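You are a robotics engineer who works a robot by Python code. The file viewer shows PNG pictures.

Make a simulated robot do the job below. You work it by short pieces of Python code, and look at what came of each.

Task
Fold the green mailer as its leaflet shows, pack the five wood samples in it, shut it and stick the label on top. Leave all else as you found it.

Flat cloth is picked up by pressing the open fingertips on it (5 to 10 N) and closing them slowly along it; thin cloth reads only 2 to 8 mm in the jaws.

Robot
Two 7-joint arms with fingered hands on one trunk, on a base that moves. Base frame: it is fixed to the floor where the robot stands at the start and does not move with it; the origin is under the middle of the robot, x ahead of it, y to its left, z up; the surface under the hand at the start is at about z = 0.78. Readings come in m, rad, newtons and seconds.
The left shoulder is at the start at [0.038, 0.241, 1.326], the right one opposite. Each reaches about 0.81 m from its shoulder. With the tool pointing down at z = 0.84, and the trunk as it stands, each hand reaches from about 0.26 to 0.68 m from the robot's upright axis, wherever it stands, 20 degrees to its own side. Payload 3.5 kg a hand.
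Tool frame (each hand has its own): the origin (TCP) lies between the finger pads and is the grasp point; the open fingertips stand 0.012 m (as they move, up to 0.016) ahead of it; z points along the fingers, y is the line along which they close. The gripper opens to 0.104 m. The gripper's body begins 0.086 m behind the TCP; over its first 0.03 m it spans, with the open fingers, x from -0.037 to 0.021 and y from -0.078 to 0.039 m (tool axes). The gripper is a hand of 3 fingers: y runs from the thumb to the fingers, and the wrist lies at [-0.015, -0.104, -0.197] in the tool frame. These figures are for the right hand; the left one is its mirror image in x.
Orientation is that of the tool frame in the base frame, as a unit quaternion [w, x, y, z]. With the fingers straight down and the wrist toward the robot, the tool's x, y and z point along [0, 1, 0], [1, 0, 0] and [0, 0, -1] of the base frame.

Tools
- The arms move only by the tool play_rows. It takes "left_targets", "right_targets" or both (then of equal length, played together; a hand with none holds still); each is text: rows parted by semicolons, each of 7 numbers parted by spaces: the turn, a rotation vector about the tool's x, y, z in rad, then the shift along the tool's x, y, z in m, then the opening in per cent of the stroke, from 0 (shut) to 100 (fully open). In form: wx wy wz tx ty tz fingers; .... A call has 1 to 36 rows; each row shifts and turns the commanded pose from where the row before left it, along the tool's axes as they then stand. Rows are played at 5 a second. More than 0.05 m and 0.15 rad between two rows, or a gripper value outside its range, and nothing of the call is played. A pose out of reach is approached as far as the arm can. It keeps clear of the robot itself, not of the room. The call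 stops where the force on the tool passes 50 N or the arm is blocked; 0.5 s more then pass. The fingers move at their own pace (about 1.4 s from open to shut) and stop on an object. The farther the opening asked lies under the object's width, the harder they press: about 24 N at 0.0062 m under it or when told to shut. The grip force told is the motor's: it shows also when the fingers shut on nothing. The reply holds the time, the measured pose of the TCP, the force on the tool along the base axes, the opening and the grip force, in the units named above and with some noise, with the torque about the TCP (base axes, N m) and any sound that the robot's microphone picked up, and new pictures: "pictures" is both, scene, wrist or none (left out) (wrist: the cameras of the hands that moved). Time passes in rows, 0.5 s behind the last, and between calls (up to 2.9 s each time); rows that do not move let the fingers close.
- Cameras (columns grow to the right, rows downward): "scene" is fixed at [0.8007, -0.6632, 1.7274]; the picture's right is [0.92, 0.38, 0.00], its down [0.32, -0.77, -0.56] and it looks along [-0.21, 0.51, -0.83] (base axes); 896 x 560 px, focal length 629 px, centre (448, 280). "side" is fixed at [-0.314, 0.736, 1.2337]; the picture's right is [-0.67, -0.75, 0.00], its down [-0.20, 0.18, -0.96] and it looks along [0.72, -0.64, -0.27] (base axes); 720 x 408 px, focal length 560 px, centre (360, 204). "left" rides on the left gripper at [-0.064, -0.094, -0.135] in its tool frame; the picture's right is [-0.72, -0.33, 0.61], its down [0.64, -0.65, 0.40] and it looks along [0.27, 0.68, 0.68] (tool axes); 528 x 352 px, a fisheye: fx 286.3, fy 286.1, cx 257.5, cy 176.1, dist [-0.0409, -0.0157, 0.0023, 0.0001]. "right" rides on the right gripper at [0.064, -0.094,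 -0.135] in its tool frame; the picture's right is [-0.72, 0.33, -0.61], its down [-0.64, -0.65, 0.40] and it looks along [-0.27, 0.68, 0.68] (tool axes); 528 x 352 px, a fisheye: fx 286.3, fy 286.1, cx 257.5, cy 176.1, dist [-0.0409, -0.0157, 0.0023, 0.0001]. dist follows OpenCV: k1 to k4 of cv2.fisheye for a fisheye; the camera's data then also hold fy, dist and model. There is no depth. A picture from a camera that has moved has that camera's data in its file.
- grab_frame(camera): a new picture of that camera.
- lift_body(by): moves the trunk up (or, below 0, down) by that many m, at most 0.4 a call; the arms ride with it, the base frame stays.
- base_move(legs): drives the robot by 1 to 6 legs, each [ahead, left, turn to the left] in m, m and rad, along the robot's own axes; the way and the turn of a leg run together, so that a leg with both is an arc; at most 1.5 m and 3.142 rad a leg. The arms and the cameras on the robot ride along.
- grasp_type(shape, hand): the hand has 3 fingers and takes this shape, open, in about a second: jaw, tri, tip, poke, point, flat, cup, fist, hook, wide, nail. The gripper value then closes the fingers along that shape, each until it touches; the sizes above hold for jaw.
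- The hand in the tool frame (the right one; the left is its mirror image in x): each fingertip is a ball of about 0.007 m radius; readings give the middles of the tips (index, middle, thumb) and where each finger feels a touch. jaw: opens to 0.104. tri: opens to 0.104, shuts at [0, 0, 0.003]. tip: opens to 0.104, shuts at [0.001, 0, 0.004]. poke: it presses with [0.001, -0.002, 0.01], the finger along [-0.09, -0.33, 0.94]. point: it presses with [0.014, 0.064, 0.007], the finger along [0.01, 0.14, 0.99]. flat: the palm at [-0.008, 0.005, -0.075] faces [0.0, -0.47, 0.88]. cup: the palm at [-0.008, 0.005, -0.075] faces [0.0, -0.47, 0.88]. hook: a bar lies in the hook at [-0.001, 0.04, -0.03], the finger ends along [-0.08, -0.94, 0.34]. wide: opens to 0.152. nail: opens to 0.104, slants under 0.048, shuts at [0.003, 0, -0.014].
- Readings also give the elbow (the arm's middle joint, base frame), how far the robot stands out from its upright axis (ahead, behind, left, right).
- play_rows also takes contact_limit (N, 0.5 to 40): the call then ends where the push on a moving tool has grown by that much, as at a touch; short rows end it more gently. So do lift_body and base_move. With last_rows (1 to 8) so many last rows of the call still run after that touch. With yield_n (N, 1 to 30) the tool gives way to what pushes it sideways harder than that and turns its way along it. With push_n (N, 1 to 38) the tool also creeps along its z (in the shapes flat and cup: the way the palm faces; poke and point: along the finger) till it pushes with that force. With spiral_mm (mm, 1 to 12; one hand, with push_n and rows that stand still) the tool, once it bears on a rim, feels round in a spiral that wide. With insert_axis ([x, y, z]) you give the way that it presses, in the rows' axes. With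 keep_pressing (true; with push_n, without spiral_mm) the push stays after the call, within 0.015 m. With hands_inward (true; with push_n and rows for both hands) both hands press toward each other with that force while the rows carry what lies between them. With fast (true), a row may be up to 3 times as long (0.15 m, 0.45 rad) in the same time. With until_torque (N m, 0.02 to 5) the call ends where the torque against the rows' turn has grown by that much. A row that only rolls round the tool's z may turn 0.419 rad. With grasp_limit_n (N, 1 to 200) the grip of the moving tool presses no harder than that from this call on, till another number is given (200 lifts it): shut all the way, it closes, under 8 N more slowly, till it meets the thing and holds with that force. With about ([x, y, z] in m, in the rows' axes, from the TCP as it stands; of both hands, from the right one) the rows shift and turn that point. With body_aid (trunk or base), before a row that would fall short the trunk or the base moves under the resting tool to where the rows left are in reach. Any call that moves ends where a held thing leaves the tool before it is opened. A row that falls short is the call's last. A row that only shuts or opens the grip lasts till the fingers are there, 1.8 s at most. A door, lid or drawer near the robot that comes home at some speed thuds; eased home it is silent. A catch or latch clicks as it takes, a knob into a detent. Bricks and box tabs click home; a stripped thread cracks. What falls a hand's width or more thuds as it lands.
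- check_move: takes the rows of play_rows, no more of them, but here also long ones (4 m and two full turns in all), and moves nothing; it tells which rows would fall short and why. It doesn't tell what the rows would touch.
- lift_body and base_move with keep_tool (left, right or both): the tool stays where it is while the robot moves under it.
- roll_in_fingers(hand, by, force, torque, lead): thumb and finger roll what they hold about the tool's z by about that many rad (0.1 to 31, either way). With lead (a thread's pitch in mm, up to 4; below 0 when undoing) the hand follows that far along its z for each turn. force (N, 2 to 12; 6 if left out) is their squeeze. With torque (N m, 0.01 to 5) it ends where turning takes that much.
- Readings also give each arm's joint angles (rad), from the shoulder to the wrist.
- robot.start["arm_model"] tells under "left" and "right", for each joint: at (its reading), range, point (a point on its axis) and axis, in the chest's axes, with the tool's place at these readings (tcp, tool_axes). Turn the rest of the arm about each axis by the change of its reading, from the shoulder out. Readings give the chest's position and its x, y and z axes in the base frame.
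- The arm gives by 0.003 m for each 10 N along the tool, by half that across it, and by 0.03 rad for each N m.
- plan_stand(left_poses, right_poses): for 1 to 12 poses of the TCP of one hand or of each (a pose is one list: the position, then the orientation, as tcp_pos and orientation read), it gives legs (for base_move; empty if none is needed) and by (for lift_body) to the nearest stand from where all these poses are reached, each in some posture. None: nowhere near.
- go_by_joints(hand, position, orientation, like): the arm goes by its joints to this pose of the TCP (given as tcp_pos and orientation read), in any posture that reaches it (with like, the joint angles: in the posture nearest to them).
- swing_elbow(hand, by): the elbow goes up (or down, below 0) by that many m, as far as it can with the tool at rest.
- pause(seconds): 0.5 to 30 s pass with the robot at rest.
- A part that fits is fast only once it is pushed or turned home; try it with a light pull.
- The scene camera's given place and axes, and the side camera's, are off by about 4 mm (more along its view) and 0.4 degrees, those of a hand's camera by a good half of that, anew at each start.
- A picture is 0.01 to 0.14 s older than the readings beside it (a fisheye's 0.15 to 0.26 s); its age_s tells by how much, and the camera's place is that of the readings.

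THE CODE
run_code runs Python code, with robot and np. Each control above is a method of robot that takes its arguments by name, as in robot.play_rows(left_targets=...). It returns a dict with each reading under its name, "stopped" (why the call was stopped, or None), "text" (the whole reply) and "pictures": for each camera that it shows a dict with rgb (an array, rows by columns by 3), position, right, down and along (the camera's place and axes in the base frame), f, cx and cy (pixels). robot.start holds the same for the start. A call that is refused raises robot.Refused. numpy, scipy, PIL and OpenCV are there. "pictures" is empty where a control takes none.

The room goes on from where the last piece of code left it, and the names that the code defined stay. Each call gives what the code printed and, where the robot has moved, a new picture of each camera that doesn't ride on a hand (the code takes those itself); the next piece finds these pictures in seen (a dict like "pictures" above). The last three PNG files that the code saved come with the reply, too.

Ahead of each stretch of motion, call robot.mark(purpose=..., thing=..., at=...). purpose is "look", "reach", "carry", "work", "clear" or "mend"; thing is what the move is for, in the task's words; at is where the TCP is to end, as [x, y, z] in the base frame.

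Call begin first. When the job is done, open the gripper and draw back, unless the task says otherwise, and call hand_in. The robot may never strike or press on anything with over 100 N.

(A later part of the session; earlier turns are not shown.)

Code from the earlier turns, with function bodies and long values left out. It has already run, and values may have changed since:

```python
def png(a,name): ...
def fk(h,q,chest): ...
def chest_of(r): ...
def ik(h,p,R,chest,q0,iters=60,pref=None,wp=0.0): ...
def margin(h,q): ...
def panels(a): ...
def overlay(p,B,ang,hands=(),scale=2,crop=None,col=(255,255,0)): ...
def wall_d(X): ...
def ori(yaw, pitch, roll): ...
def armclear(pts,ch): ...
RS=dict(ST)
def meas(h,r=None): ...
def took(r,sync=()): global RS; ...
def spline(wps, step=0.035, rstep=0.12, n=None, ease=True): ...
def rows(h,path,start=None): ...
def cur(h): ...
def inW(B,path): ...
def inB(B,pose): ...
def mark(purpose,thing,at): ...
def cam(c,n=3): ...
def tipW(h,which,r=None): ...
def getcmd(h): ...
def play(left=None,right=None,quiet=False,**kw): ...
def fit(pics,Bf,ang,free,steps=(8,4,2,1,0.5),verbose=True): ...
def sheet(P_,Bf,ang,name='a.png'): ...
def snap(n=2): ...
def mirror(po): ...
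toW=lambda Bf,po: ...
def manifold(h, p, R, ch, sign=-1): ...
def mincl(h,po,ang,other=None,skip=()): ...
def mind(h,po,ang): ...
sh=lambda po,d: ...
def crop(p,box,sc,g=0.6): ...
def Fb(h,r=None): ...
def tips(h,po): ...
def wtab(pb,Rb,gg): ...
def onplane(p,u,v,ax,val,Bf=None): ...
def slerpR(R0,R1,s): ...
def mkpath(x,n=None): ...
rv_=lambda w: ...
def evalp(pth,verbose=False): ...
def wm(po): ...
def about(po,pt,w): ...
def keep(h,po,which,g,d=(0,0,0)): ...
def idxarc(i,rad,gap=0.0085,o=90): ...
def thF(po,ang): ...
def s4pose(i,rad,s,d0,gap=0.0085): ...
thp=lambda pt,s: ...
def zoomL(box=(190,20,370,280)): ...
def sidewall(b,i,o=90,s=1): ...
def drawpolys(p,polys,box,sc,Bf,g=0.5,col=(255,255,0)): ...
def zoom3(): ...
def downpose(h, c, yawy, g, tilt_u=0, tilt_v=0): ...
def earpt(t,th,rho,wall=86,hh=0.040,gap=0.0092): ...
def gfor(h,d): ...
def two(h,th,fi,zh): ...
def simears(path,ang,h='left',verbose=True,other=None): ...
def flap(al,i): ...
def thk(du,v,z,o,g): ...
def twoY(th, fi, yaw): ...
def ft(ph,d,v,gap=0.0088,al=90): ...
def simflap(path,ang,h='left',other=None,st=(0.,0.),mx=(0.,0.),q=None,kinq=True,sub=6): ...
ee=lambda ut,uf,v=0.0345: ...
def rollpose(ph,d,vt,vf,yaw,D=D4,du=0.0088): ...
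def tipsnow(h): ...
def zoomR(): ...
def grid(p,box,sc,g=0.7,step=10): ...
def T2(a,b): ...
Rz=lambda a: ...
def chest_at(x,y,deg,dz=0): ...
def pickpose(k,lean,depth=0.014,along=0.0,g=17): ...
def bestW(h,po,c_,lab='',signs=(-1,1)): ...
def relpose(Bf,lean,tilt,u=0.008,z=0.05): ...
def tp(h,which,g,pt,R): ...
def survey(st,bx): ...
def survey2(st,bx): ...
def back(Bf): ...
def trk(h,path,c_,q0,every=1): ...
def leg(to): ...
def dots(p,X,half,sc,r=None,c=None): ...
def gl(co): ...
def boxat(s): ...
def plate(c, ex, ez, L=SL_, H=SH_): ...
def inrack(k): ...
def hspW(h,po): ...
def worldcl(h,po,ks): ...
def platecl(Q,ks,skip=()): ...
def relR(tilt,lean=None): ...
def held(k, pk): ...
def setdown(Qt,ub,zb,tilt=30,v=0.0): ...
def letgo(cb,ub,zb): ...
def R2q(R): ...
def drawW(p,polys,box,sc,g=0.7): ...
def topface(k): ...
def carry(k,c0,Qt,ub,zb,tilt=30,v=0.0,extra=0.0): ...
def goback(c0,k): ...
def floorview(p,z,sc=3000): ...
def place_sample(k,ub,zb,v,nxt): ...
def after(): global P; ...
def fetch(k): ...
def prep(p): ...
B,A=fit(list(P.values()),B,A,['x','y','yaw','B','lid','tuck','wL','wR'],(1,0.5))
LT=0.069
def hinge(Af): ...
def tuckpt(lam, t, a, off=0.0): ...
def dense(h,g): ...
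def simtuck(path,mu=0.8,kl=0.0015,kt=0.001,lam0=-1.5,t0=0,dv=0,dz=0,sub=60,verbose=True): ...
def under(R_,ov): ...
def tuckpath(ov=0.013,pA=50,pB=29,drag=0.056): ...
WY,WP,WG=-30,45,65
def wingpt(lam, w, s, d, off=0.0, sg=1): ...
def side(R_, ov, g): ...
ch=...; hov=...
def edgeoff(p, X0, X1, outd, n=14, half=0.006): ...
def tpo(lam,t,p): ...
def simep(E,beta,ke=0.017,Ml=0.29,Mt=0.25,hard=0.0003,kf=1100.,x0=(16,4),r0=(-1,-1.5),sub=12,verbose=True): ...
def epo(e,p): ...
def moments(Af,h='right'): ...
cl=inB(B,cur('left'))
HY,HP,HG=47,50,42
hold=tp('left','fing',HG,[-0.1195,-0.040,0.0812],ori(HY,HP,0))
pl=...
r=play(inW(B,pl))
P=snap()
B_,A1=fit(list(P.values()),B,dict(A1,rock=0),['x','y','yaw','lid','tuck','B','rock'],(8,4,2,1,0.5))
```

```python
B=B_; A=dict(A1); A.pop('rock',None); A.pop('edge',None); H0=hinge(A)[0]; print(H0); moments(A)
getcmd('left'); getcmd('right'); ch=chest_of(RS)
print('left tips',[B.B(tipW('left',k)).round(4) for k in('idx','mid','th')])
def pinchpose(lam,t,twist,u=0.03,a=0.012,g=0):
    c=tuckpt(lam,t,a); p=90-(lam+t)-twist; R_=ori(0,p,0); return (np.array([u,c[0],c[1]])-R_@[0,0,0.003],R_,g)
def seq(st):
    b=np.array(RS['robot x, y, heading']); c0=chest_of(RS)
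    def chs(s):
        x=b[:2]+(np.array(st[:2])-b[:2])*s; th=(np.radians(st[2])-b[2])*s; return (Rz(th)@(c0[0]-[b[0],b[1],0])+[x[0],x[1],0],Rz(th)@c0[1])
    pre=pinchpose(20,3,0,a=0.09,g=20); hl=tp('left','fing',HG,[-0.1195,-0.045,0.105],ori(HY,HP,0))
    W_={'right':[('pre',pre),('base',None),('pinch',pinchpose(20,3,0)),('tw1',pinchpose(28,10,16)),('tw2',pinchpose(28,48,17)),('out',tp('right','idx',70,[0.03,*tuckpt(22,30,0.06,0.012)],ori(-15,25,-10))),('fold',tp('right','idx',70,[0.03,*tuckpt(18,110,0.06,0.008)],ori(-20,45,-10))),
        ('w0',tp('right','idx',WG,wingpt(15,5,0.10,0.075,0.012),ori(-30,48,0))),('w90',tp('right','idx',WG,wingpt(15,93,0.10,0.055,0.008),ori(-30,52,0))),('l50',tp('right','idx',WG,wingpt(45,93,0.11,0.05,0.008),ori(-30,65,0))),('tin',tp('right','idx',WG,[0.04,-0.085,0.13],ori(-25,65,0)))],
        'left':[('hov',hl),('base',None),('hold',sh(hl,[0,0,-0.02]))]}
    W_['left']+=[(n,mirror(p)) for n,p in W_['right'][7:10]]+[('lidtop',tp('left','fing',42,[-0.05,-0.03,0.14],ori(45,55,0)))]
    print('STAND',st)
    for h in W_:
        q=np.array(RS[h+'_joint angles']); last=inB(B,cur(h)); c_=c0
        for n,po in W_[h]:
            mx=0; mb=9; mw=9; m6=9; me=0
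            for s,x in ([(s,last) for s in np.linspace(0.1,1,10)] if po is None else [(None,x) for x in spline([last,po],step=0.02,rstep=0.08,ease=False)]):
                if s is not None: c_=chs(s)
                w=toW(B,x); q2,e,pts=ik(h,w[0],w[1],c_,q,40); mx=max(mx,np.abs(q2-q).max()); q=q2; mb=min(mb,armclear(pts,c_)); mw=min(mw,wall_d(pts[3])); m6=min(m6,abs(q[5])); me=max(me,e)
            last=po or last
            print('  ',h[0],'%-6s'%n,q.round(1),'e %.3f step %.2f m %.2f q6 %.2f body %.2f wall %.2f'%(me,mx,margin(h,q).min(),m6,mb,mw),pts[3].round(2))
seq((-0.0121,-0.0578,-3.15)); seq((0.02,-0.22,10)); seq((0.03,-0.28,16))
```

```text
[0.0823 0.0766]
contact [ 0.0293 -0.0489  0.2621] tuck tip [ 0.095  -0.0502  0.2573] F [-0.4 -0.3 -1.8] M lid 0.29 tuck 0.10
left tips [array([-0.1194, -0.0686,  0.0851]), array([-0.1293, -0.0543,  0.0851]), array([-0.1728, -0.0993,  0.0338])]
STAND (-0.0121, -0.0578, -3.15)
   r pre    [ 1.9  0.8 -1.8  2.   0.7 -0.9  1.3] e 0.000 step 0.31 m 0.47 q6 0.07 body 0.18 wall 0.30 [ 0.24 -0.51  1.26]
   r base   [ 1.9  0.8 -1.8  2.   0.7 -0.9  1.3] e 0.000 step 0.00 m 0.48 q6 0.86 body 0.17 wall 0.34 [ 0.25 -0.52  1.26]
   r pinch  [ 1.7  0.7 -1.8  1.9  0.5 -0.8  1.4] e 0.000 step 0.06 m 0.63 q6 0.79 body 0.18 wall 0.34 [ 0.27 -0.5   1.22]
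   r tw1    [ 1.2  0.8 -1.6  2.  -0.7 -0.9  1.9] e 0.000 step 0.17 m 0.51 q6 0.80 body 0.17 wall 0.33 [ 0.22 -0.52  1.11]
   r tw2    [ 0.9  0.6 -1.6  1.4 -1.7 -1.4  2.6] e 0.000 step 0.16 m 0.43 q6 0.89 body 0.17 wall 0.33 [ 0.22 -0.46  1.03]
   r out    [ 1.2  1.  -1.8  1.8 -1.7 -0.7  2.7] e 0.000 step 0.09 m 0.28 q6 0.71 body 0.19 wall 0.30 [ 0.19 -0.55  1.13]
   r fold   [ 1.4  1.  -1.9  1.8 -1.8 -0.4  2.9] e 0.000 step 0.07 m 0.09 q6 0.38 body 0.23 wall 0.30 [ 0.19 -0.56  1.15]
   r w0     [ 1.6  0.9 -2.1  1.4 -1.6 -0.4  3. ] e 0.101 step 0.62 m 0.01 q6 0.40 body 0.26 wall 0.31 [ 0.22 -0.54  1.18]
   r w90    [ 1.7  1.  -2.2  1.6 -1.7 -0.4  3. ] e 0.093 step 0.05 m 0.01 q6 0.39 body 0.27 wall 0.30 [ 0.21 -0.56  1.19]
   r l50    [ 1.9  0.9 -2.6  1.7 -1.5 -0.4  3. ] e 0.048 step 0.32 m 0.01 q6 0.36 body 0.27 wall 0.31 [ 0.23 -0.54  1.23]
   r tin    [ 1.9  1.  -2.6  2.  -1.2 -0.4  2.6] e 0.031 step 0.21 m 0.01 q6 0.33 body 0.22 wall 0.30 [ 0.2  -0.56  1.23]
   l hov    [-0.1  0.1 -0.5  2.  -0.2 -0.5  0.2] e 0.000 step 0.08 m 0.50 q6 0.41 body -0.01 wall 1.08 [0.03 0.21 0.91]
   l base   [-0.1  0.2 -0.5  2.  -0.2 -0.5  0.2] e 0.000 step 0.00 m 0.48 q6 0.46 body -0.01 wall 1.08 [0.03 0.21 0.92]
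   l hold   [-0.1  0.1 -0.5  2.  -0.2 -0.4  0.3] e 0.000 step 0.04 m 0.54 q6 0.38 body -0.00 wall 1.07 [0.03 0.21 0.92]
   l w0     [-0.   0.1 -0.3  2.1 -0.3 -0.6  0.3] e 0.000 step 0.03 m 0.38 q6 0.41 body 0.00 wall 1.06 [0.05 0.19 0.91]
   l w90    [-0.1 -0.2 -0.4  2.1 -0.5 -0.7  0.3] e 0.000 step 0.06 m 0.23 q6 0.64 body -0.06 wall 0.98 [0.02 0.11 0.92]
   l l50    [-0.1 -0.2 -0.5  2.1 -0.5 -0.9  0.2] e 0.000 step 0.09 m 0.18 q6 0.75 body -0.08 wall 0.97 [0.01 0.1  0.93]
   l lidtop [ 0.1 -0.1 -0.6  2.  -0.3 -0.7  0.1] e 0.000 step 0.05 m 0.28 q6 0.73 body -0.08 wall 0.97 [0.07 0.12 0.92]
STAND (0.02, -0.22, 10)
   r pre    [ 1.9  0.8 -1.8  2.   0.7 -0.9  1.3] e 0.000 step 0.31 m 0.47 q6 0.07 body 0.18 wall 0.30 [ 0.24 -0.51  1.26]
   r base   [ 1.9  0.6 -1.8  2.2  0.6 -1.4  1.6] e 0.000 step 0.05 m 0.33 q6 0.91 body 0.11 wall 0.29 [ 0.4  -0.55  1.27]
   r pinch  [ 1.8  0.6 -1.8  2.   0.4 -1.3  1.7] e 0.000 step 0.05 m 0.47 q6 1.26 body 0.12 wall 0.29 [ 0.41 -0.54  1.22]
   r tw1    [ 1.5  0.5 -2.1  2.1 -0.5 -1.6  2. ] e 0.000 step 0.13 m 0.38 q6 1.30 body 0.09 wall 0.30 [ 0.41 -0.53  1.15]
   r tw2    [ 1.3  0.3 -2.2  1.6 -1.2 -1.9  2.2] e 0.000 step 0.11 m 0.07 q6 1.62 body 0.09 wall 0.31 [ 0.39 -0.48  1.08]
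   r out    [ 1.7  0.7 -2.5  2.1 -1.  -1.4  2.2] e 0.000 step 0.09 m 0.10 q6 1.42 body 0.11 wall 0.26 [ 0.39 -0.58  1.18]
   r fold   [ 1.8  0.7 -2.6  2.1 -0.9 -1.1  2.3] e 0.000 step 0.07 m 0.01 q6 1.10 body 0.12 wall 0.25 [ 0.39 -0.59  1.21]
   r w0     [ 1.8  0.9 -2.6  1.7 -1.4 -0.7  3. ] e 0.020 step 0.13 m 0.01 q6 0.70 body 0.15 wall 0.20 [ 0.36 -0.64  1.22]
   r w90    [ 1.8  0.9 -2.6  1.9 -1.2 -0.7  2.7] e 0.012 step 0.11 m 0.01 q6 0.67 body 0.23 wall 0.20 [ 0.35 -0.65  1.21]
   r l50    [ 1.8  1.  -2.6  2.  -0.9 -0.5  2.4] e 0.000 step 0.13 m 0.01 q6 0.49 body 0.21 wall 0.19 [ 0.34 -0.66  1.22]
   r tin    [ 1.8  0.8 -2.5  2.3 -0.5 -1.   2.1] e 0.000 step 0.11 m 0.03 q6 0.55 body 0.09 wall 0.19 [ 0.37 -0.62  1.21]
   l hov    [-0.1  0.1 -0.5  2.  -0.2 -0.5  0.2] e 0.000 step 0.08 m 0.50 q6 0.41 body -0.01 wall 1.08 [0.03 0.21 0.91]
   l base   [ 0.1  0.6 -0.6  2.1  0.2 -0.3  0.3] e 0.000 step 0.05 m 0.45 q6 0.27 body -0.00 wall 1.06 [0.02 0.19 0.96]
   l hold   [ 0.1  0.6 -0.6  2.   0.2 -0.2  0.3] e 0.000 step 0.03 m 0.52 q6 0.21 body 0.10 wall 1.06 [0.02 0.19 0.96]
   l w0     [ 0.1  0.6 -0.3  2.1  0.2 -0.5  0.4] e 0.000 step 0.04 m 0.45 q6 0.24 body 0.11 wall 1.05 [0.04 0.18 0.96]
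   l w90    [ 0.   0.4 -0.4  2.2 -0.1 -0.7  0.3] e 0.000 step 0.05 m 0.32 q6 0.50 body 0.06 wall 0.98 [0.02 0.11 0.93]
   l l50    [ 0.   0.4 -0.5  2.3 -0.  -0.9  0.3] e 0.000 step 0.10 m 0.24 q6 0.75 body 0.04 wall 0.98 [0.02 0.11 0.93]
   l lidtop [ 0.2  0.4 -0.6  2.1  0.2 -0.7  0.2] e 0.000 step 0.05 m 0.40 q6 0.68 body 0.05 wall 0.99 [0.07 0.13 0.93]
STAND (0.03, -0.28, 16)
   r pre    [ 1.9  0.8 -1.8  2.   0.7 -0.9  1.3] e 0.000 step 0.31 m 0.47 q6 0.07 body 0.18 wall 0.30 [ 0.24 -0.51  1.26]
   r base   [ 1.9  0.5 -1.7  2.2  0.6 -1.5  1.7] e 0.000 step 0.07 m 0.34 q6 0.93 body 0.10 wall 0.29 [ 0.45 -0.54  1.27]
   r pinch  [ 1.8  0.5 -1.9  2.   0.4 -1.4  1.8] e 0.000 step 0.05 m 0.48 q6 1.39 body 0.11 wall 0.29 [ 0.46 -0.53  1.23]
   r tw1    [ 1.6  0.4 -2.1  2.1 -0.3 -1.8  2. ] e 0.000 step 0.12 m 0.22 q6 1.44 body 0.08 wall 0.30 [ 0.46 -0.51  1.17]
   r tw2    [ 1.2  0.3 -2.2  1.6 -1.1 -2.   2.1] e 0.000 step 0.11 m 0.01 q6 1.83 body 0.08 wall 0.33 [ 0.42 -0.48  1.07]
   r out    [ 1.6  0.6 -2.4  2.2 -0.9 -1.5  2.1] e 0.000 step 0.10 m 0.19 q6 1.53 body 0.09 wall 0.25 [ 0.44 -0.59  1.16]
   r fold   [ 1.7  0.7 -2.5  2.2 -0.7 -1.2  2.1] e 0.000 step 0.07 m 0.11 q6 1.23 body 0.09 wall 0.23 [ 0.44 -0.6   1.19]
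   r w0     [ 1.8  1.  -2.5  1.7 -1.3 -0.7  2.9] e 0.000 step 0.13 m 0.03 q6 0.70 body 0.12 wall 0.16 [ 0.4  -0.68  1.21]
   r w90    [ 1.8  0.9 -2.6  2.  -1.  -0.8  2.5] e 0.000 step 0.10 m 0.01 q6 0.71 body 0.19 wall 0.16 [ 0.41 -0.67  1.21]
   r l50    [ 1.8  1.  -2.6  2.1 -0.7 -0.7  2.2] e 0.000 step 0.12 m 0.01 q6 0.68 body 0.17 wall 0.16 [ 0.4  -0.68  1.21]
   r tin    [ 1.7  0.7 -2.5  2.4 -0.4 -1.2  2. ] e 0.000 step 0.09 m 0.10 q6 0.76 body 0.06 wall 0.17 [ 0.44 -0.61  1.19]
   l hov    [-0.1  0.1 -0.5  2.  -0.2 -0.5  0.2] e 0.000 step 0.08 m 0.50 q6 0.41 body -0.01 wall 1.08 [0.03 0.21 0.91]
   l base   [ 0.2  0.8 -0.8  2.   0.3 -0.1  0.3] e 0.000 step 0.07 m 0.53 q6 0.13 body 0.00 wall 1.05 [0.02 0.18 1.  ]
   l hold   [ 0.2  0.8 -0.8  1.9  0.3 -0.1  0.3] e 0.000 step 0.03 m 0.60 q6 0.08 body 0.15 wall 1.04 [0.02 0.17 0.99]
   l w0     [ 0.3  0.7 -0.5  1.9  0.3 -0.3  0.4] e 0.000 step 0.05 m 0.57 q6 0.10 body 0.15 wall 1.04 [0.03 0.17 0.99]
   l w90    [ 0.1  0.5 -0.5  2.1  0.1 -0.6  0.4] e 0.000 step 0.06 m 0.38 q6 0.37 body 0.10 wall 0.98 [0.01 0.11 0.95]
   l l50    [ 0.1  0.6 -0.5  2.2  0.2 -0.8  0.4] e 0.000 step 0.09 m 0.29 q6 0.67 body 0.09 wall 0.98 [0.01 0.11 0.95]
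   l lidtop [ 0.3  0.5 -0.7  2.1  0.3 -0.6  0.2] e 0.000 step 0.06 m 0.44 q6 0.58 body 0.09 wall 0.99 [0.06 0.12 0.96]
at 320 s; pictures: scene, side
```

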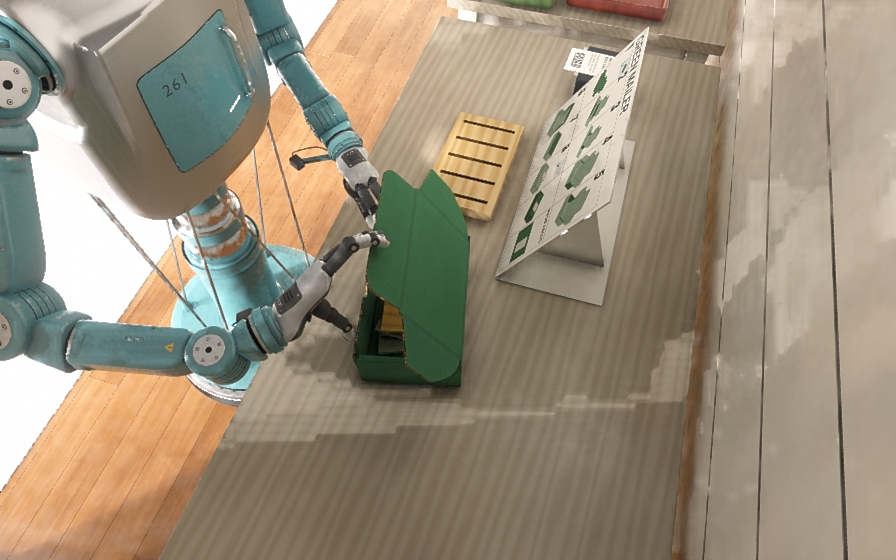

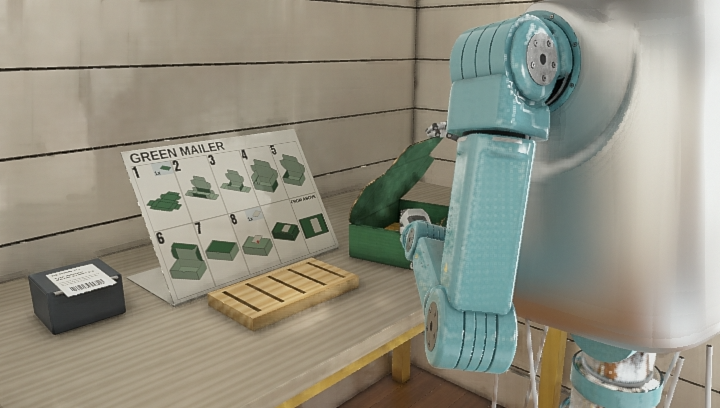

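```python
pre=toW(B,pinchpose(20,3,0,a=0.09,g=20))
tw=[pinchpose(20,3,0,a=0.09),pinchpose(20,3,0),pinchpose(31,8,17),pinchpose(32,25,22),pinchpose(26,40,22),pinchpose(21,52,21)]
rest_=[tp('right','idx',90,[0.03,*tuckpt(20,35,0.055,0.012)],ori(0,20,0)),tp('right','idx',90,[0.03,*tuckpt(18,75,0.058,0.008)],ori(0,22,0)),tp('right','idx',90,[0.03,*tuckpt(18,110,0.06,0.008)],ori(0,42,0))]
for sg in(-1,1):
    M_=sorted(manifold('right',pre[0],pre[1],ch,sg),key=lambda t:t[1][3][2])
    for q,pts in M_[::3]:
        s=''; q0=q.copy()
        for pth in(spline(tw,step=0.02,rstep=0.08,ease=False),spline([tw[-1]]+rest_,step=0.02,rstep=0.08,ease=False)):
            mx=0;mm=9;m6=9;mb=9;me=0
            for x in inW(B,pth):
                q2,e,pts2=ik('right',x[0],x[1],ch,q,40); mx=max(mx,np.abs(q2-q).max()); q=q2; mm=min(mm,margin('right',q).min()); m6=min(m6,abs(q[5])); mb=min(mb,armclear(pts2,ch)); me=max(me,e)
            s+=' -> %s e%.3f st%.2f m%.2f q6 %.2f b%.2f'%(q.round(1),me,mx,mm,m6,mb)
        print(sg,q0.round(1),'%.2f'%pts[3][2],s)
for po,(l,t) in zip(tw+rest_,[(20,3),(20,3),(31,8),(32,25),(26,40),(21,52),(20,35),(18,75),(18,110)]):
    print(po[0].round(3),mincl('right',po,dict(A,lid=l+2.5,tuck=t),inB(B,cur('left')),skip=('tuck',)))
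```

```text
-1 [ 0.8 -0.1 -0.1  2.   0.2 -1.7 -0.1] 0.99  -> [ 0.4  0.4 -0.7  1.4  0.7  0.9 -0.2] e0.000 st0.20 m0.31 q6 0.05 b0.02 -> [-0.   0.1 -0.1  2.   0.7 -0.5 -0.6] e0.000 st0.18 m0.50 q6 0.08 b0.05
-1 [ 0.8  0.1 -0.2  2.   0.4 -1.6  0.1] 1.00  -> [ 0.4  0.2 -0.5  1.4  0.3  0.8 -0. ] e0.000 st0.15 m0.47 q6 0.04 b0.08 -> [ 0.   0.3 -0.2  2.   0.4 -0.3 -0.1] e0.000 st0.14 m0.50 q6 0.05 b0.09
-1 [ 0.8 -0.4  0.1  2.   0.  -1.7 -0.5] 1.01  -> [ 0.3 -0.3  0.3  1.4  2.2 -1.  -2.4] e0.000 st0.36 m0.01 q6 0.40 b-0.06 -> [-0.  -0.1  0.1  2.   0.8 -0.6 -0.9] e0.000 st0.39 m0.08 q6 0.29 b-0.05
-1 [ 1.   0.5 -0.6  2.   0.6 -1.4  0.5] 1.06  -> [ 0.3 -0.  -0.1  1.4 -0.3  0.8  0.4] e0.000 st0.15 m0.35 q6 0.04 b0.02 -> [ 0.1  0.5 -0.4  2.  -0.3 -0.3  0.7] e0.000 st0.13 m0.38 q6 0.05 b0.03
-1 [ 1.2  0.8 -1.   2.   0.7 -1.2  0.8] 1.13  -> [ 0.3 -0.3  0.2  1.4 -0.8  0.9  0.7] e0.000 st0.31 m0.11 q6 0.08 b-0.04 -> [ 0.3  0.8 -0.8  2.  -0.7 -0.5  1.4] e0.000 st0.36 m0.13 q6 0.16 b-0.04
-1 [ 1.6  0.8 -1.4  2.   0.7 -1.   1. ] 1.19  -> [ 0.7  0.5 -1.2  1.4 -2.  -1.1  2.7] e0.000 st0.21 m0.32 q6 0.67 b0.16 -> [ 0.6  0.9 -1.1  2.  -0.9 -0.6  1.7] e0.000 st0.20 m0.37 q6 0.63 b0.15
-1 [ 1.9  0.8 -1.8  2.   0.7 -0.9  1.2] 1.26  -> [ 0.9  0.6 -1.6  1.4 -1.7 -1.3  2.6] e0.000 st0.17 m0.39 q6 0.78 b0.17 -> [ 1.   1.  -1.6  2.  -0.9 -0.8  2. ] e0.000 st0.15 m0.44 q6 0.85 b0.15
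-1 [ 2.2  0.7 -2.2  2.   0.6 -0.7  1.5] 1.32  -> [ 1.1  0.6 -1.9  1.4 -1.5 -1.5  2.6] e0.000 st0.17 m0.40 q6 0.68 b0.17 -> [ 1.3  0.9 -2.   2.  -0.9 -1.   2.1] e0.000 st0.12 m0.44 q6 1.00 b0.15
-1 [ 2.4  0.6 -2.5  2.   0.5 -0.6  1.9] 1.38  -> [ 1.3  0.5 -2.1  1.4 -1.3 -1.7  2.6] e0.000 st0.15 m0.12 q6 0.59 b0.17 -> [ 1.5  0.8 -2.3  2.  -0.8 -1.2  2.3] e0.000 st0.09 m0.25 q6 1.16 b0.15
[ 0.03  -0.007  0.307] idx3-lid 79 mid3-wR 111 idx3-wL 159
[0.03  0.024 0.236] idx3-lid 5 mid3-wR 66 idx3-wL 130
[ 0.03  -0.007  0.22 ] th3-lid 4 mid3-wR 67 idx3-wL 130
[ 0.03  -0.013  0.215] th3-lid 3 mid3-wR 67 cam-F 87
[0.03  0.001 0.22 ] th3-lid 3 cam-F 55 mid3-wR 67
[0.03  0.012 0.224] th3-lid 3 cam-F 31 wrist-table 52
[ 0.036 -0.026  0.19 ] th3-F 45 mid3-lid 45 mid3-wR 82
[ 0.036 -0.044  0.156] th3-F 6 mid3-lid 46 th3-bR 74
[ 0.036 -0.061  0.132] th3-F 23 mid3-lid 49 th3-table 73
at 320 s; pictures: none, as the robot has not moved
```

```python
cr=inB(B,cur('right')); tip0=cr[0]+cr[1]@np.array([0.0095,0.0765,-0.0195])
def ride(dl,lift,R_):
    e=tuckpt(33.7-dl,8-dl*0.3,LT+lift)-tuckpt(33.7,8,LT); return (tip0+[0,e[0],e[1]]-R_@np.array([0.0095,0.0765,-0.0195]),R_,100)
prb=pinchpose(19,3,0,a=0.092,g=28)
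w=[cr,ride(6,0,ori(-30,33,-15)),ride(12,0.002,ori(-24,42,-11)),tp('right','idx',75,[0.026,*tuckpt(17,3,0.088,0.02)],ori(-12,55,-5)),prb]
pr=spline(w,step=0.025,rstep=0.09); print(len(pr))
for l in (10,19,27): print(l,[round(mind('right',po,dict(A,lid=l+2.5,tuck=3))*1e3) for po in pr])
trk('right',inW(B,pr),ch,RS['right_joint angles'],2)
ck=robot.check_move(right_targets=rows('right',inW(B,pr)))['text']; print(ck)
```

```text
16
10 [45, 47, 41, 33, 26, 18, 12, 5, 5, 8, 7, 9, 11, 13, 14, 15]
19 [22, 14, 7, -1, -8, -6, -2, 7, 17, 24, 25, 26, 26, 27, 27, 27]
27 [-8, -6, -6, -1, 4, 11, 19, 30, 42, 50, 40, 29, 20, 15, 13, 13]
   0 [ 0.42  0.74 -0.45  1.61 -0.6   0.62  1.17] e 0.0000 m 0.91 body 0.22 [ 0.12 -0.49  1.  ]
   2 [ 0.58  0.78 -0.56  1.54 -0.63  0.68  1.31] e 0.0000 m 0.98 body 0.24 [ 0.15 -0.5   1.02]
   4 [ 0.65  0.88 -0.69  1.67 -0.71  0.47  1.52] e 0.0002 m 0.85 body 0.25 [ 0.15 -0.52  1.05]
   6 [ 0.96  1.04 -1.08  1.82 -0.87  0.16  1.93] e 0.0001 m 0.69 body 0.25 [ 0.16 -0.55  1.11]
   8 [ 1.9   1.03 -2.12  1.98 -0.57 -0.25  2.09] e 0.0000 m 0.44 body 0.23 [ 0.2  -0.55  1.24]
   10 [ 2.25  0.85 -2.42  2.06 -0.16 -0.42  2.03] e 0.0001 m 0.14 body 0.20 [ 0.22 -0.52  1.31]
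   12 [ 2.4   0.68 -2.52  2.07  0.11 -0.48  2.04] e 0.0000 m 0.04 body 0.18 [ 0.23 -0.48  1.36]
   14 [ 2.48  0.55 -2.56  2.04  0.35 -0.5   2.03] e 0.0000 m 0.01 body 0.17 [ 0.23 -0.45  1.39]
   15 [ 2.5   0.5  -2.56  2.02  0.47 -0.5   1.99] e 0.0001 m 0.01 body 0.16 [ 0.24 -0.44  1.4 ]
every row is in reach
right fingertips at the last pose, as now bent (base frame): [[0.616, -0.176, 1.136], [0.622, -0.192, 1.134], [0.472, -0.231, 1.073]]
at 320 s; pictures: scene, side
```

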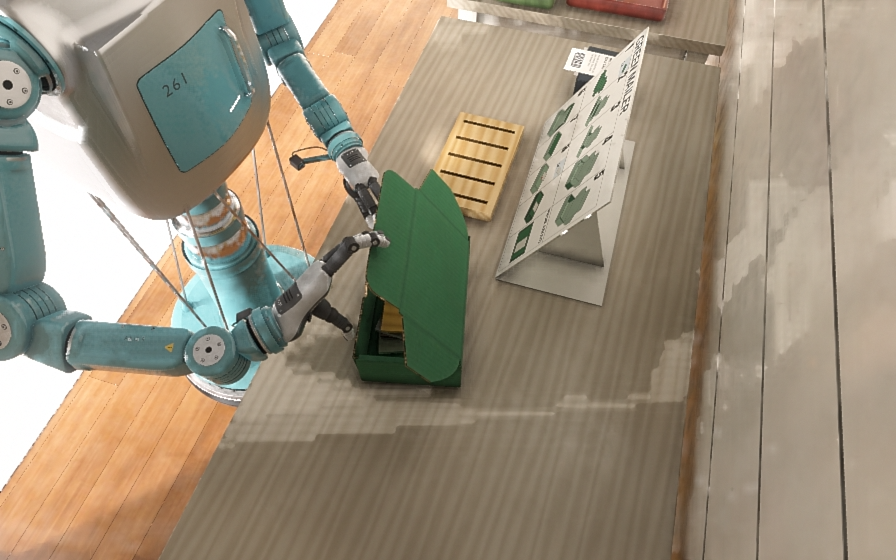

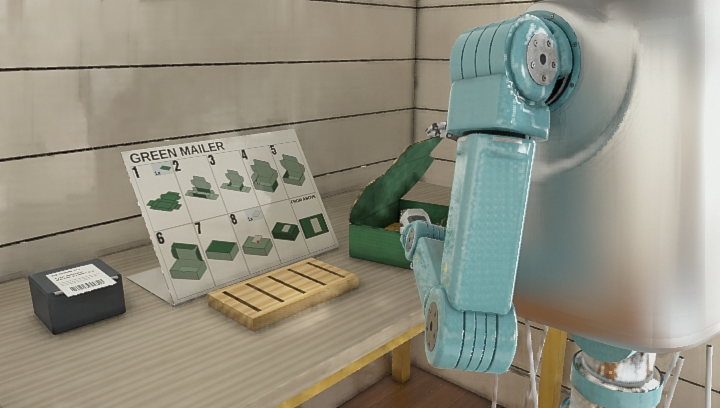

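```python
up_=(np.array([0.03,*tuckpt(21,3,0.112,0)]),ori(-24,42,-8),28)
w=[cr,ride(6,0,ori(-30,32,-16)),ride(12,0.003,ori(-29,37,-14)),tp('right','idx',80,[0.026,*tuckpt(18,3,0.105,0.012)],ori(-27,40,-11)),up_]
pr=spline(w,step=0.028,rstep=0.09); print(len(pr))
for l in (10,19,27): print(l,[round(mind('right',po,dict(A,lid=l+2.5,tuck=3))*1e3) for po in pr])
q0=trk('right',inW(B,pr),ch,RS['right_joint angles'],4)
prb=pinchpose(19,3,0,a=0.095,g=28); pw=toW(B,prb)
M_=manifold('right',pw[0],pw[1],ch,-1)
for tq in(-0.25,-0.45):
    q1=min(M_,key=lambda t:abs(t[0][2]-tq))[0]; print(q1.round(2))
    for s in np.linspace(0,1,9):
        p_,R_,pts,_=fk('right',q0+(q1-q0)*s,ch); po=inB(B,(p_,R_,28)); print('  ',po[0].round(3),[round(mind('right',po,dict(A,lid=l+2.5,tuck=3))*1e3) for l in(10,19,27)],'%.2f'%armclear(pts,ch))
    trk('right',inW(B,spline(tw,step=0.02,rstep=0.08,ease=False)),ch,q1,4)
```

```text
11
10 [44, 49, 37, 17, 15, 27, 32, 39, 44, 47, 47]
19 [24, 15, 3, -5, 10, 30, 35, 42, 36, 33, 32]
27 [-6, -5, -4, 10, 29, 43, 26, 13, 8, 11, 16]
   0 [ 0.42  0.73 -0.45  1.6  -0.6   0.64  1.16] e 0.0000 m 0.91 body 0.22 [ 0.12 -0.49  1.  ]
   4 [ 0.76  0.88 -0.73  1.65 -0.73  0.5   1.61] e 0.0002 m 0.86 body 0.25 [ 0.17 -0.52  1.06]
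   8 [ 1.21  1.07 -1.18  1.89 -0.96  0.17  2.18] e 0.0002 m 0.62 body 0.25 [ 0.18 -0.55  1.15]
   10 [ 1.5   1.09 -1.52  1.95 -1.04  0.02  2.38] e 0.0002 m 0.56 body 0.24 [ 0.19 -0.56  1.18]
[ 0.82  0.13 -0.24  2.03  0.36 -1.62  0.1 ]
   [ 0.03  -0.019  0.323] [47, 32, 16] 0.24
   [-0.     0.014  0.395] [68, 71, 83] 0.22
   [-0.006  0.035  0.453] [118, 122, 138] 0.20
   [0.008 0.049 0.487] [146, 154, 146] 0.19
   [0.032 0.057 0.491] [151, 159, 154] 0.18
   [0.053 0.058 0.465] [132, 142, 159] 0.17
   [0.061 0.049 0.419] [88, 101, 121] 0.16
   [0.052 0.028 0.365] [49, 47, 67] 0.15
   [ 0.03  -0.005  0.314] [18, 29, 16] 0.13
   0 [ 0.75  0.13 -0.25  2.    0.33 -1.5   0.08] e 0.0000 m 0.50 body 0.12 [ 0.23 -0.34  0.99]
   4 [ 0.6   0.13 -0.26  1.93  0.29 -1.23  0.03] e 0.0000 m 0.53 body 0.10 [ 0.2  -0.34  0.96]
   8 [ 0.33  0.18 -0.22  2.04  0.31 -0.76 -0.03] e 0.0000 m 0.47 body 0.08 [ 0.12 -0.35  0.93]
   12 [ 0.17  0.24 -0.26  1.95  0.38 -0.19 -0.11] e 0.0001 m 0.56 body 0.08 [ 0.08 -0.36  0.92]
   16 [ 0.19  0.3  -0.39  1.71  0.39  0.4  -0.09] e 0.0000 m 0.70 body 0.10 [ 0.08 -0.38  0.93]
   19 [ 0.35  0.24 -0.47  1.39  0.34  0.79 -0.03] e 0.0001 m 0.64 body 0.09 [ 0.13 -0.36  0.93]
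[ 0.9   0.34 -0.41  2.03  0.49 -1.52  0.32]
   [ 0.03  -0.019  0.323] [47, 32, 16] 0.24
   [0.01  0.011 0.385] [62, 61, 75] 0.22
   [0.009 0.032 0.434] [100, 105, 120] 0.21
   [0.024 0.046 0.46 ] [123, 130, 143] 0.20
   [0.043 0.055 0.461] [125, 134, 147] 0.19
   [0.059 0.056 0.438] [105, 117, 136] 0.18
   [0.062 0.048 0.4  ] [69, 82, 103] 0.17
   [0.051 0.028 0.355] [42, 38, 57] 0.17
   [ 0.03  -0.005  0.314] [18, 29, 16] 0.16
   0 [ 0.82  0.34 -0.43  2.    0.45 -1.41  0.3 ] e 0.0000 m 0.51 body 0.16 [ 0.24 -0.4   1.01]
   4 [ 0.68  0.34 -0.45  1.93  0.35 -1.15  0.28] e 0.0000 m 0.58 body 0.15 [ 0.21 -0.39  0.99]
   8 [ 0.39  0.37 -0.39  2.04  0.19 -0.7   0.29] e 0.0000 m 0.47 body 0.12 [ 0.13 -0.4   0.95]
   12 [ 0.19  0.31 -0.31  1.95  0.05 -0.17  0.27] e 0.0000 m 0.56 body 0.10 [ 0.08 -0.38  0.93]
   16 [ 0.16  0.2  -0.27  1.71  0.01  0.37  0.22] e 0.0000 m 0.60 body 0.08 [ 0.07 -0.35  0.92]
   19 [ 0.3   0.1  -0.27  1.39  0.    0.76  0.19] e 0.0001 m 0.50 body 0.06 [ 0.12 -0.32  0.92]
at 320 s; pictures: none, as the robot has not moved
```

```python
res_=[]
for y1,p1_,r1 in[(-15,34,-8),(-10,32,-5),(-20,36,-10),(-5,30,0)]:
  for y2,p2_ in[(0,40),(0,50),(5,45),(-5,45),(10,45)]:
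    w=[cr,ride(6,0,ori((-34+y1)/2-3,29,-15)),ride(12,0.003,ori(y1,p1_,r1)),tp('right','idx',65,[0.024,*tuckpt(18,3,0.098,0.02)],ori(y2,p2_,0)),prb]
    pth=spline(w,step=0.028,rstep=0.09); q=np.array(RS['right_joint angles']); tot=0; mx=0; mb=9
    for x in inW(B,pth):
        for _ in range(1): q2,e,pts=ik('right',x[0],x[1],ch,q,40)
        tot+=np.linalg.norm(q2-q); mx=max(mx,np.abs(q2-q).max()); q=q2; mb=min(mb,armclear(pts,ch))
    print((y1,p1_,r1),(y2,p2_),len(pth),q.round(1),'tot %.1f step %.2f body %.2f elbow %.2f'%(tot,mx,mb,pts[3][2]),[min(round(mind('right',po,dict(A,lid=l+2.5,tuck=3))*1e3) for po in pth[6:]) for l in(10,19,27)])
```

```text
(-15, 34, -8) (0, 40) 18 [ 1.5  0.8 -1.2  2.   0.7 -1.1  0.9] tot 3.5 step 0.23 body 0.15 elbow 1.17 [13, -5, 12]
(-15, 34, -8) (0, 50) 16 [ 1.6  0.8 -1.4  2.   0.8 -1.   1. ] tot 3.6 step 0.25 body 0.15 elbow 1.20 [11, -3, 15]
(-15, 34, -8) (5, 45) 18 [ 1.4  0.8 -1.2  2.   0.7 -1.1  0.9] tot 3.6 step 0.23 body 0.14 elbow 1.17 [12, -4, 12]
(-15, 34, -8) (-5, 45) 16 [ 1.6  0.8 -1.4  2.   0.8 -1.   1. ] tot 3.5 step 0.27 body 0.17 elbow 1.21 [11, -2, 15]
(-15, 34, -8) (10, 45) 19 [ 1.4  0.8 -1.1  2.   0.7 -1.2  0.8] tot 3.7 step 0.23 body 0.12 elbow 1.15 [12, -4, 12]
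(-10, 32, -5) (0, 40) 17 [ 1.4  0.8 -1.1  2.   0.7 -1.2  0.8] tot 3.3 step 0.26 body 0.15 elbow 1.15 [15, -5, 9]
(-10, 32, -5) (0, 50) 16 [ 1.4  0.8 -1.2  2.   0.7 -1.1  0.9] tot 3.3 step 0.23 body 0.15 elbow 1.17 [12, -6, 10]
(-10, 32, -5) (5, 45) 17 [ 1.3  0.8 -1.   2.   0.7 -1.2  0.8] tot 3.3 step 0.25 body 0.13 elbow 1.14 [13, -6, 10]
(-10, 32, -5) (-5, 45) 16 [ 1.5  0.8 -1.3  2.   0.7 -1.1  0.9] tot 3.3 step 0.27 body 0.17 elbow 1.18 [13, -6, 10]
(-10, 32, -5) (10, 45) 19 [ 1.2  0.7 -0.9  2.   0.7 -1.2  0.7] tot 3.4 step 0.23 body 0.12 elbow 1.12 [14, -4, 9]
(-20, 36, -10) (0, 40) 19 [ 1.6  0.8 -1.4  2.   0.8 -1.   1. ] tot 3.8 step 0.23 body 0.15 elbow 1.19 [12, -4, 13]
(-20, 36, -10) (0, 50) 17 [ 1.8  0.8 -1.6  2.   0.8 -0.9  1.1] tot 3.9 step 0.32 body 0.15 elbow 1.23 [10, -2, 15]
(-20, 36, -10) (5, 45) 19 [ 1.6  0.8 -1.4  2.   0.8 -1.   1. ] tot 3.9 step 0.23 body 0.14 elbow 1.20 [11, -3, 14]
(-20, 36, -10) (-5, 45) 17 [ 1.8  0.8 -1.6  2.   0.8 -0.9  1.1] tot 3.8 step 0.30 body 0.17 elbow 1.23 [11, -2, 15]
(-20, 36, -10) (10, 45) 21 [ 1.5  0.8 -1.2  2.   0.7 -1.1  0.9] tot 4.1 step 0.22 body 0.12 elbow 1.18 [11, -4, 12]
(-5, 30, 0) (0, 40) 17 [ 1.3  0.7 -1.   2.   0.7 -1.2  0.8] tot 3.2 step 0.27 body 0.15 elbow 1.14 [15, -7, 7]
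(-5, 30, 0) (0, 50) 17 [ 1.3  0.7 -1.   2.   0.7 -1.2  0.8] tot 3.2 step 0.24 body 0.15 elbow 1.14 [13, -8, 6]
(-5, 30, 0) (5, 45) 18 [ 1.2  0.7 -0.9  2.   0.7 -1.2  0.7] tot 3.2 step 0.25 body 0.14 elbow 1.12 [14, -7, 6]
(-5, 30, 0) (-5, 45) 17 [ 1.4  0.8 -1.1  2.   0.7 -1.2  0.9] tot 3.2 step 0.29 body 0.16 elbow 1.15 [15, -7, 6]
(-5, 30, 0) (10, 45) 19 [ 1.1  0.7 -0.8  2.   0.7 -1.3  0.7] tot 3.3 step 0.25 body 0.12 elbow 1.10 [15, -7, 6]
at 320 s; pictures: none, as the robot has not moved
```

```python
w=[cr,ride(6,0,ori(-29,29,-15)),ride(12,0.004,ori(-22,34,-11)),ride(14,0.018,ori(-16,38,-7)),tp('right','idx',62,[0.024,*tuckpt(18,3,0.10,0.02)],ori(-6,48,0)),prb]
pr=spline(w,step=0.028,rstep=0.09); print(len(pr),[round(p[2]) for p in pr])
for l in (10,19,27): print(l,[round(mind('right',po,dict(A,lid=l+2.5,tuck=3))*1e3) for po in pr])
q=trk('right',inW(B,pr),ch,RS['right_joint angles'],4)
ck=robot.check_move(right_targets=rows('right',inW(B,pr)))['text']; print(ck)
if ck.startswith('every') and -1.95<q[2]<-1.35:
    mark('mend','tuck flap of the green mailer',toW(B,prb)[0])
    r=play(None,inW(B,pr)); P=snap(); ch=chest_of(RS)
    B_,A1=fit(list(P.values()),B,dict(A,lid=20,tuck=4),['lid','tuck','B'],(8,4,2,1,0.5)); B_,A1=fit(list(P.values()),B,A1,['x','y','yaw','lid','tuck','B','wL','wR'],(2,1,0.5)); sheet(P,B_,A1)
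```

```text
16 [100, 100, 100, 100, 100, 100, 99, 88, 77, 66, 57, 50, 44, 38, 33, 28]
10 [46, 42, 34, 25, 18, 17, 18, 16, 18, 21, 22, 22, 22, 21, 20, 18]
19 [19, 8, -1, -7, -3, 3, 11, 16, 24, 29, 31, 31, 32, 31, 30, 29]
27 [-7, -7, -1, 5, 11, 19, 29, 36, 47, 42, 31, 24, 19, 17, 16, 16]
   0 [ 0.44  0.72 -0.45  1.58 -0.59  0.65  1.16] e 0.0000 m 0.93 body 0.22 [ 0.13 -0.49  1.  ]
   4 [ 0.57  0.83 -0.62  1.71 -0.67  0.35  1.44] e 0.0002 m 0.80 body 0.23 [ 0.14 -0.51  1.03]
   8 [ 1.3   1.08 -1.47  2.11 -0.25 -0.46  1.55] e 0.0000 m 0.40 body 0.20 [ 0.18 -0.56  1.15]
   12 [ 1.71  0.95 -1.64  2.14  0.46 -0.82  1.27] e 0.0000 m 0.37 body 0.17 [ 0.23 -0.53  1.22]
   15 [ 1.84  0.84 -1.67  2.03  0.76 -0.91  1.15] e 0.0000 m 0.49 body 0.18 [ 0.25 -0.51  1.24]
every row is in reach
right fingertips at the last pose, as now bent (base frame): [[0.615, -0.177, 1.138], [0.621, -0.193, 1.136], [0.471, -0.231, 1.076]]
t 323.3 stopped: None
  left p [ 0.4189 -0.059   0.8412] dcmd mm [ 0.7 -0.7  3. ] drot [-0.007 -0.007  0.002] F [0.2, 0.5, 5.4] T [-0.12, -0.12, 0.04] w 0.064 0.1
     q [-0.047, 0.269, -0.59, 1.981, -0.124, -0.347, 0.255] elbow [0.0399, 0.2505, 0.9177] wall 1.12
  right p [ 0.549  -0.2047  1.0942] dcmd mm [-0.7 -0.1  1. ] drot [-0.001 -0.005 -0.   ] F [0.5, -0.2, 0.2] T [-0.02, -0.01, -0.01] w 0.045 0.1
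     q [1.805, 0.843, -1.625, 2.032, 0.763, -0.937, 1.126] elbow [0.2458, -0.5124, 1.2373] wall 0.34
  * left_touch : [[-0.0074, 0.0359, 0.008], None, None]
     rel [array([-0.8, -2.8,  4. ]), None, None]
fit [ 0.5447 -0.1747] 18.4 shift mm 0.0 0.0 {'B': 89.5, 'wR': 5, 'F': 84, 'eFR': 92, 'eBR': 91, 'oR': 90, 'iR': 180, 'lid': 15.5, 'tuck': 6.5, 'wL': 3, 'eBL': 90, 'eFL': 90, 'oL': 90, 'iL': 180} cost 2738
fit [ 0.5457 -0.1744] 18.6 shift mm 0.0 1.0 {'B': 89.5, 'wR': 9.5, 'F': 84, 'eFR': 92, 'eBR': 91, 'oR': 90, 'iR': 180, 'lid': 15.5, 'tuck': 7.0, 'wL': 2, 'eBL': 90, 'eFL': 90, 'oL': 90, 'iL': 180} cost 2615
at 323 s; pictures: scene, side, a.png
```

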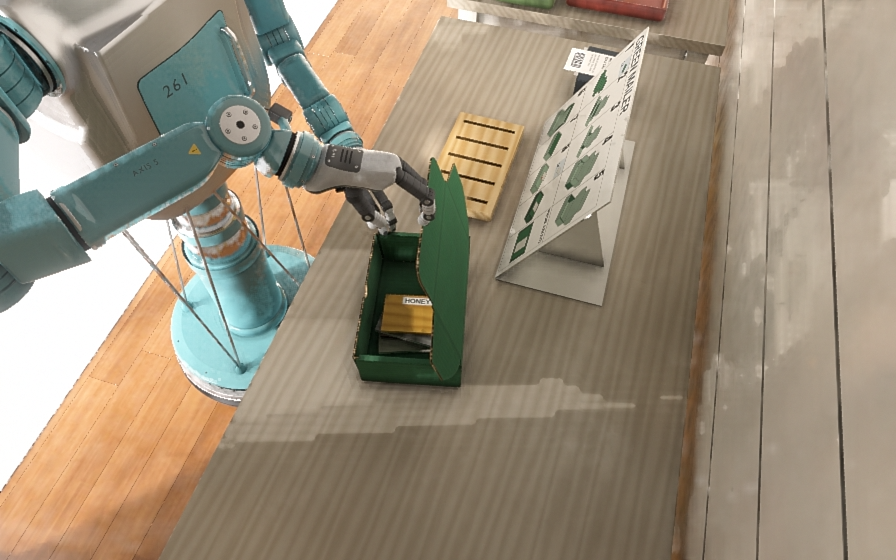

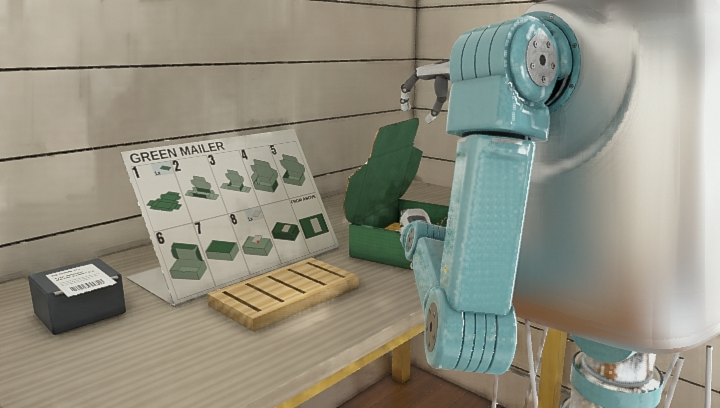

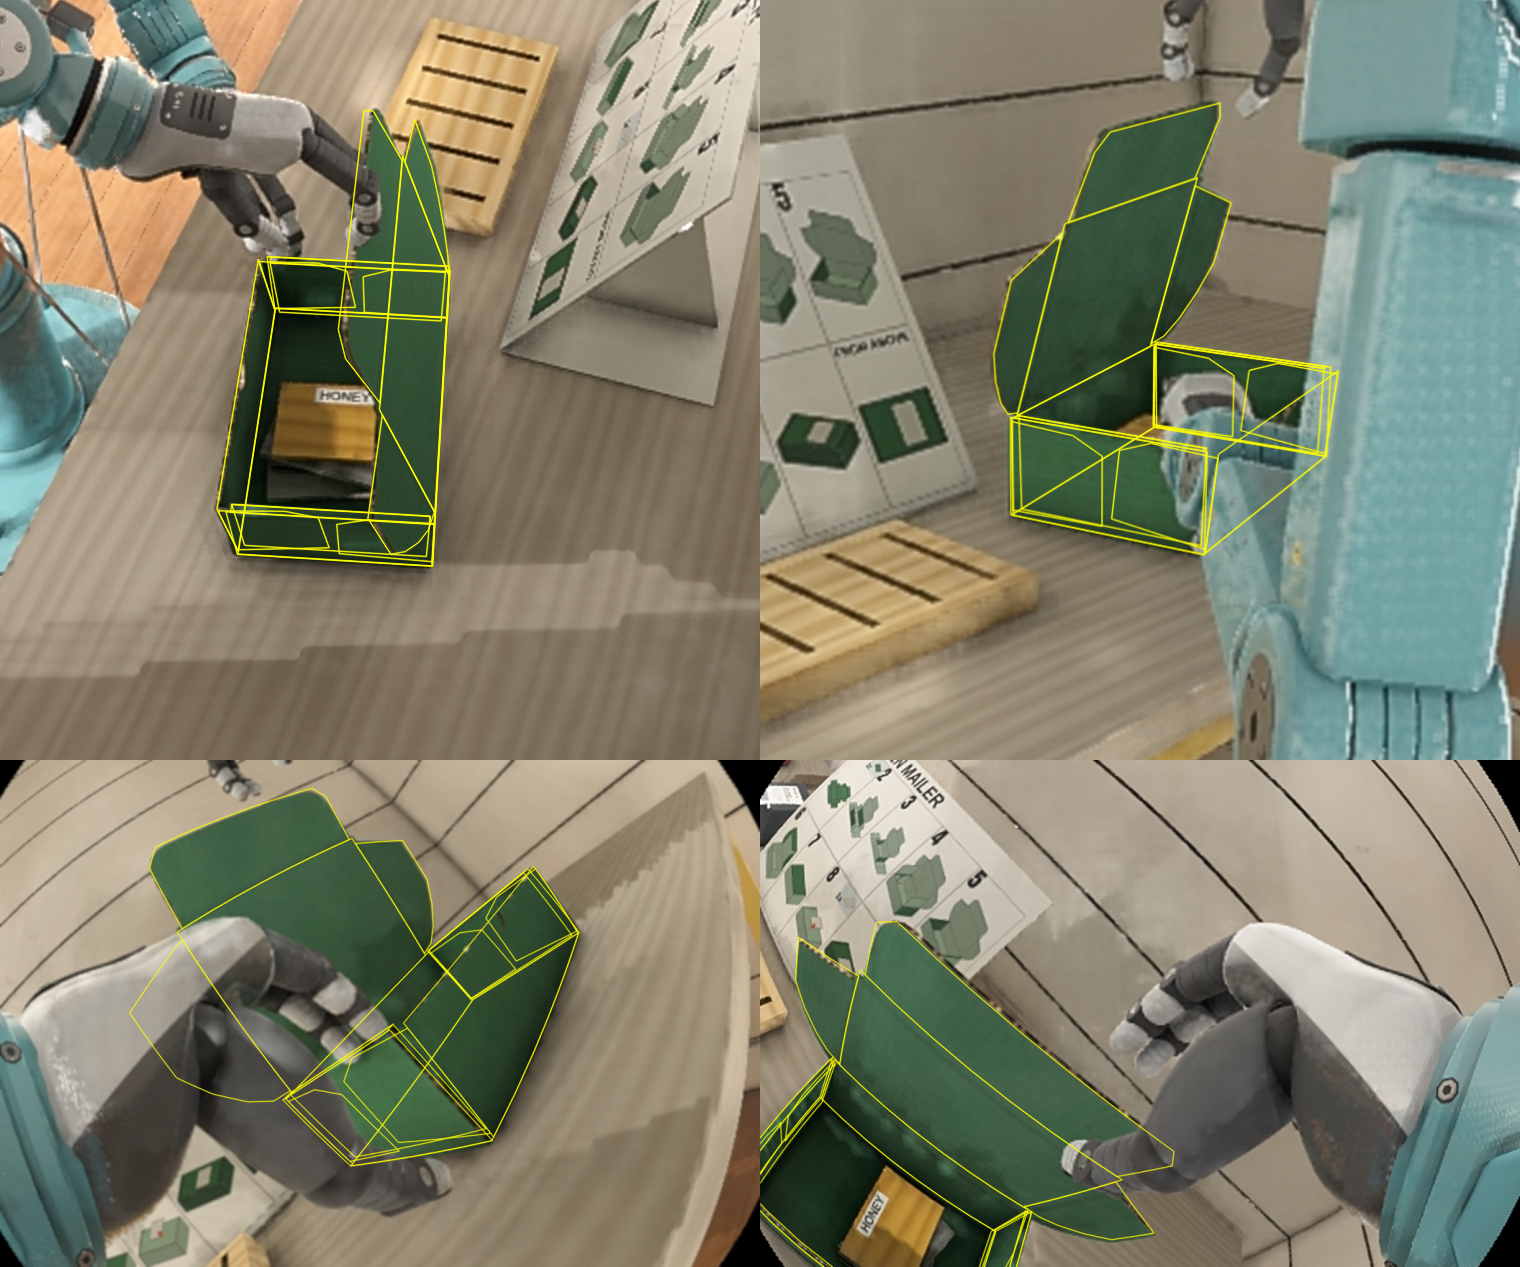

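```python
B,A=B_,A1; H0=hinge(A)[0]; print(H0)
pn_=pinchpose(15,7,6,a=0.012,g=24)
pr=spline([inB(B,cur('right')),pinchpose(15,7,3,a=0.06,g=26),pn_],step=0.025)
print([round(mind('right',po,A)*1e3) for po in pr])
mark('reach','tuck flap of the green mailer',toW(B,pn_)[0])
r=play(None,inW(B,pr+[(pn_[0],pn_[1],0)]),grasp_limit_n=20); print(RS['right_fingertips'])
P=snap(); B_,A1=fit(list(P.values()),B,A,['lid','tuck'],(2,1,0.5))
png(np.concatenate([crop(P['side'],(350,80,470,200),7,0.8),hov('side',(350,80,470,200),7,Af=A1)],1),'b.png'); png(overlay(P['right'],B,A1,[],2),'a.png')
```

```text
[0.0797 0.0766]
[18, 18, 18, 18, 17]
t 326.8 stopped: None
  left p [ 0.419  -0.0589  0.8412] dcmd mm [ 0.8 -0.6  3. ] drot [-0.005 -0.008  0.003] F [-1.1, 1.0, 3.8] T [-0.13, -0.09, -0.01] w 0.0633 0.1
     q [-0.047, 0.269, -0.59, 1.977, -0.126, -0.344, 0.255] elbow [0.0397, 0.2514, 0.9176] wall 1.12
  right p [ 0.5869 -0.1932  1.0193] dcmd mm [-0.3 -1.2 -0.1] drot [ 0.003  0.004 -0.003] F [0.4, -1.1, -0.5] T [0.05, 0.05, -0.07] w 0.0 20.4
     q [1.56, 0.766, -1.635, 1.89, 0.372, -0.792, 1.286] elbow [0.2616, -0.4979, 1.1808] wall 0.35
  * left_touch : [[-0.0069, 0.0353, 0.0083], None, None]
     rel [array([-0.3, -3.4,  4.3]), None, None]
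  * right_touch : [[0.0104, -0.0006, 0.0027], [-0.0116, -0.0011, 0.0018], [0.0014, -0.0039, 0.0027]]
     rel [array([ 0.6, -4.4, -1.5]), array([-0.3, -5.6, -1.6]), array([ 0.4,  5.3, -0.4])]
[[0.0098, 0.0038, 0.0042], [-0.0113, 0.0045, 0.0034], [0.001, -0.0092, 0.0031]]
fit [ 0.5457 -0.1744] 18.6 shift mm 0.0 0.0 {'B': 89.5, 'wR': 9.5, 'F': 84, 'eFR': 92, 'eBR': 91, 'oR': 90, 'iR': 180, 'lid': 17.0, 'tuck': 5.0, 'wL': 2, 'eBL': 90, 'eFL': 90, 'oL': 90, 'iL': 180} cost 2330
at 327 s; pictures: scene, side, b.png, a.png
```

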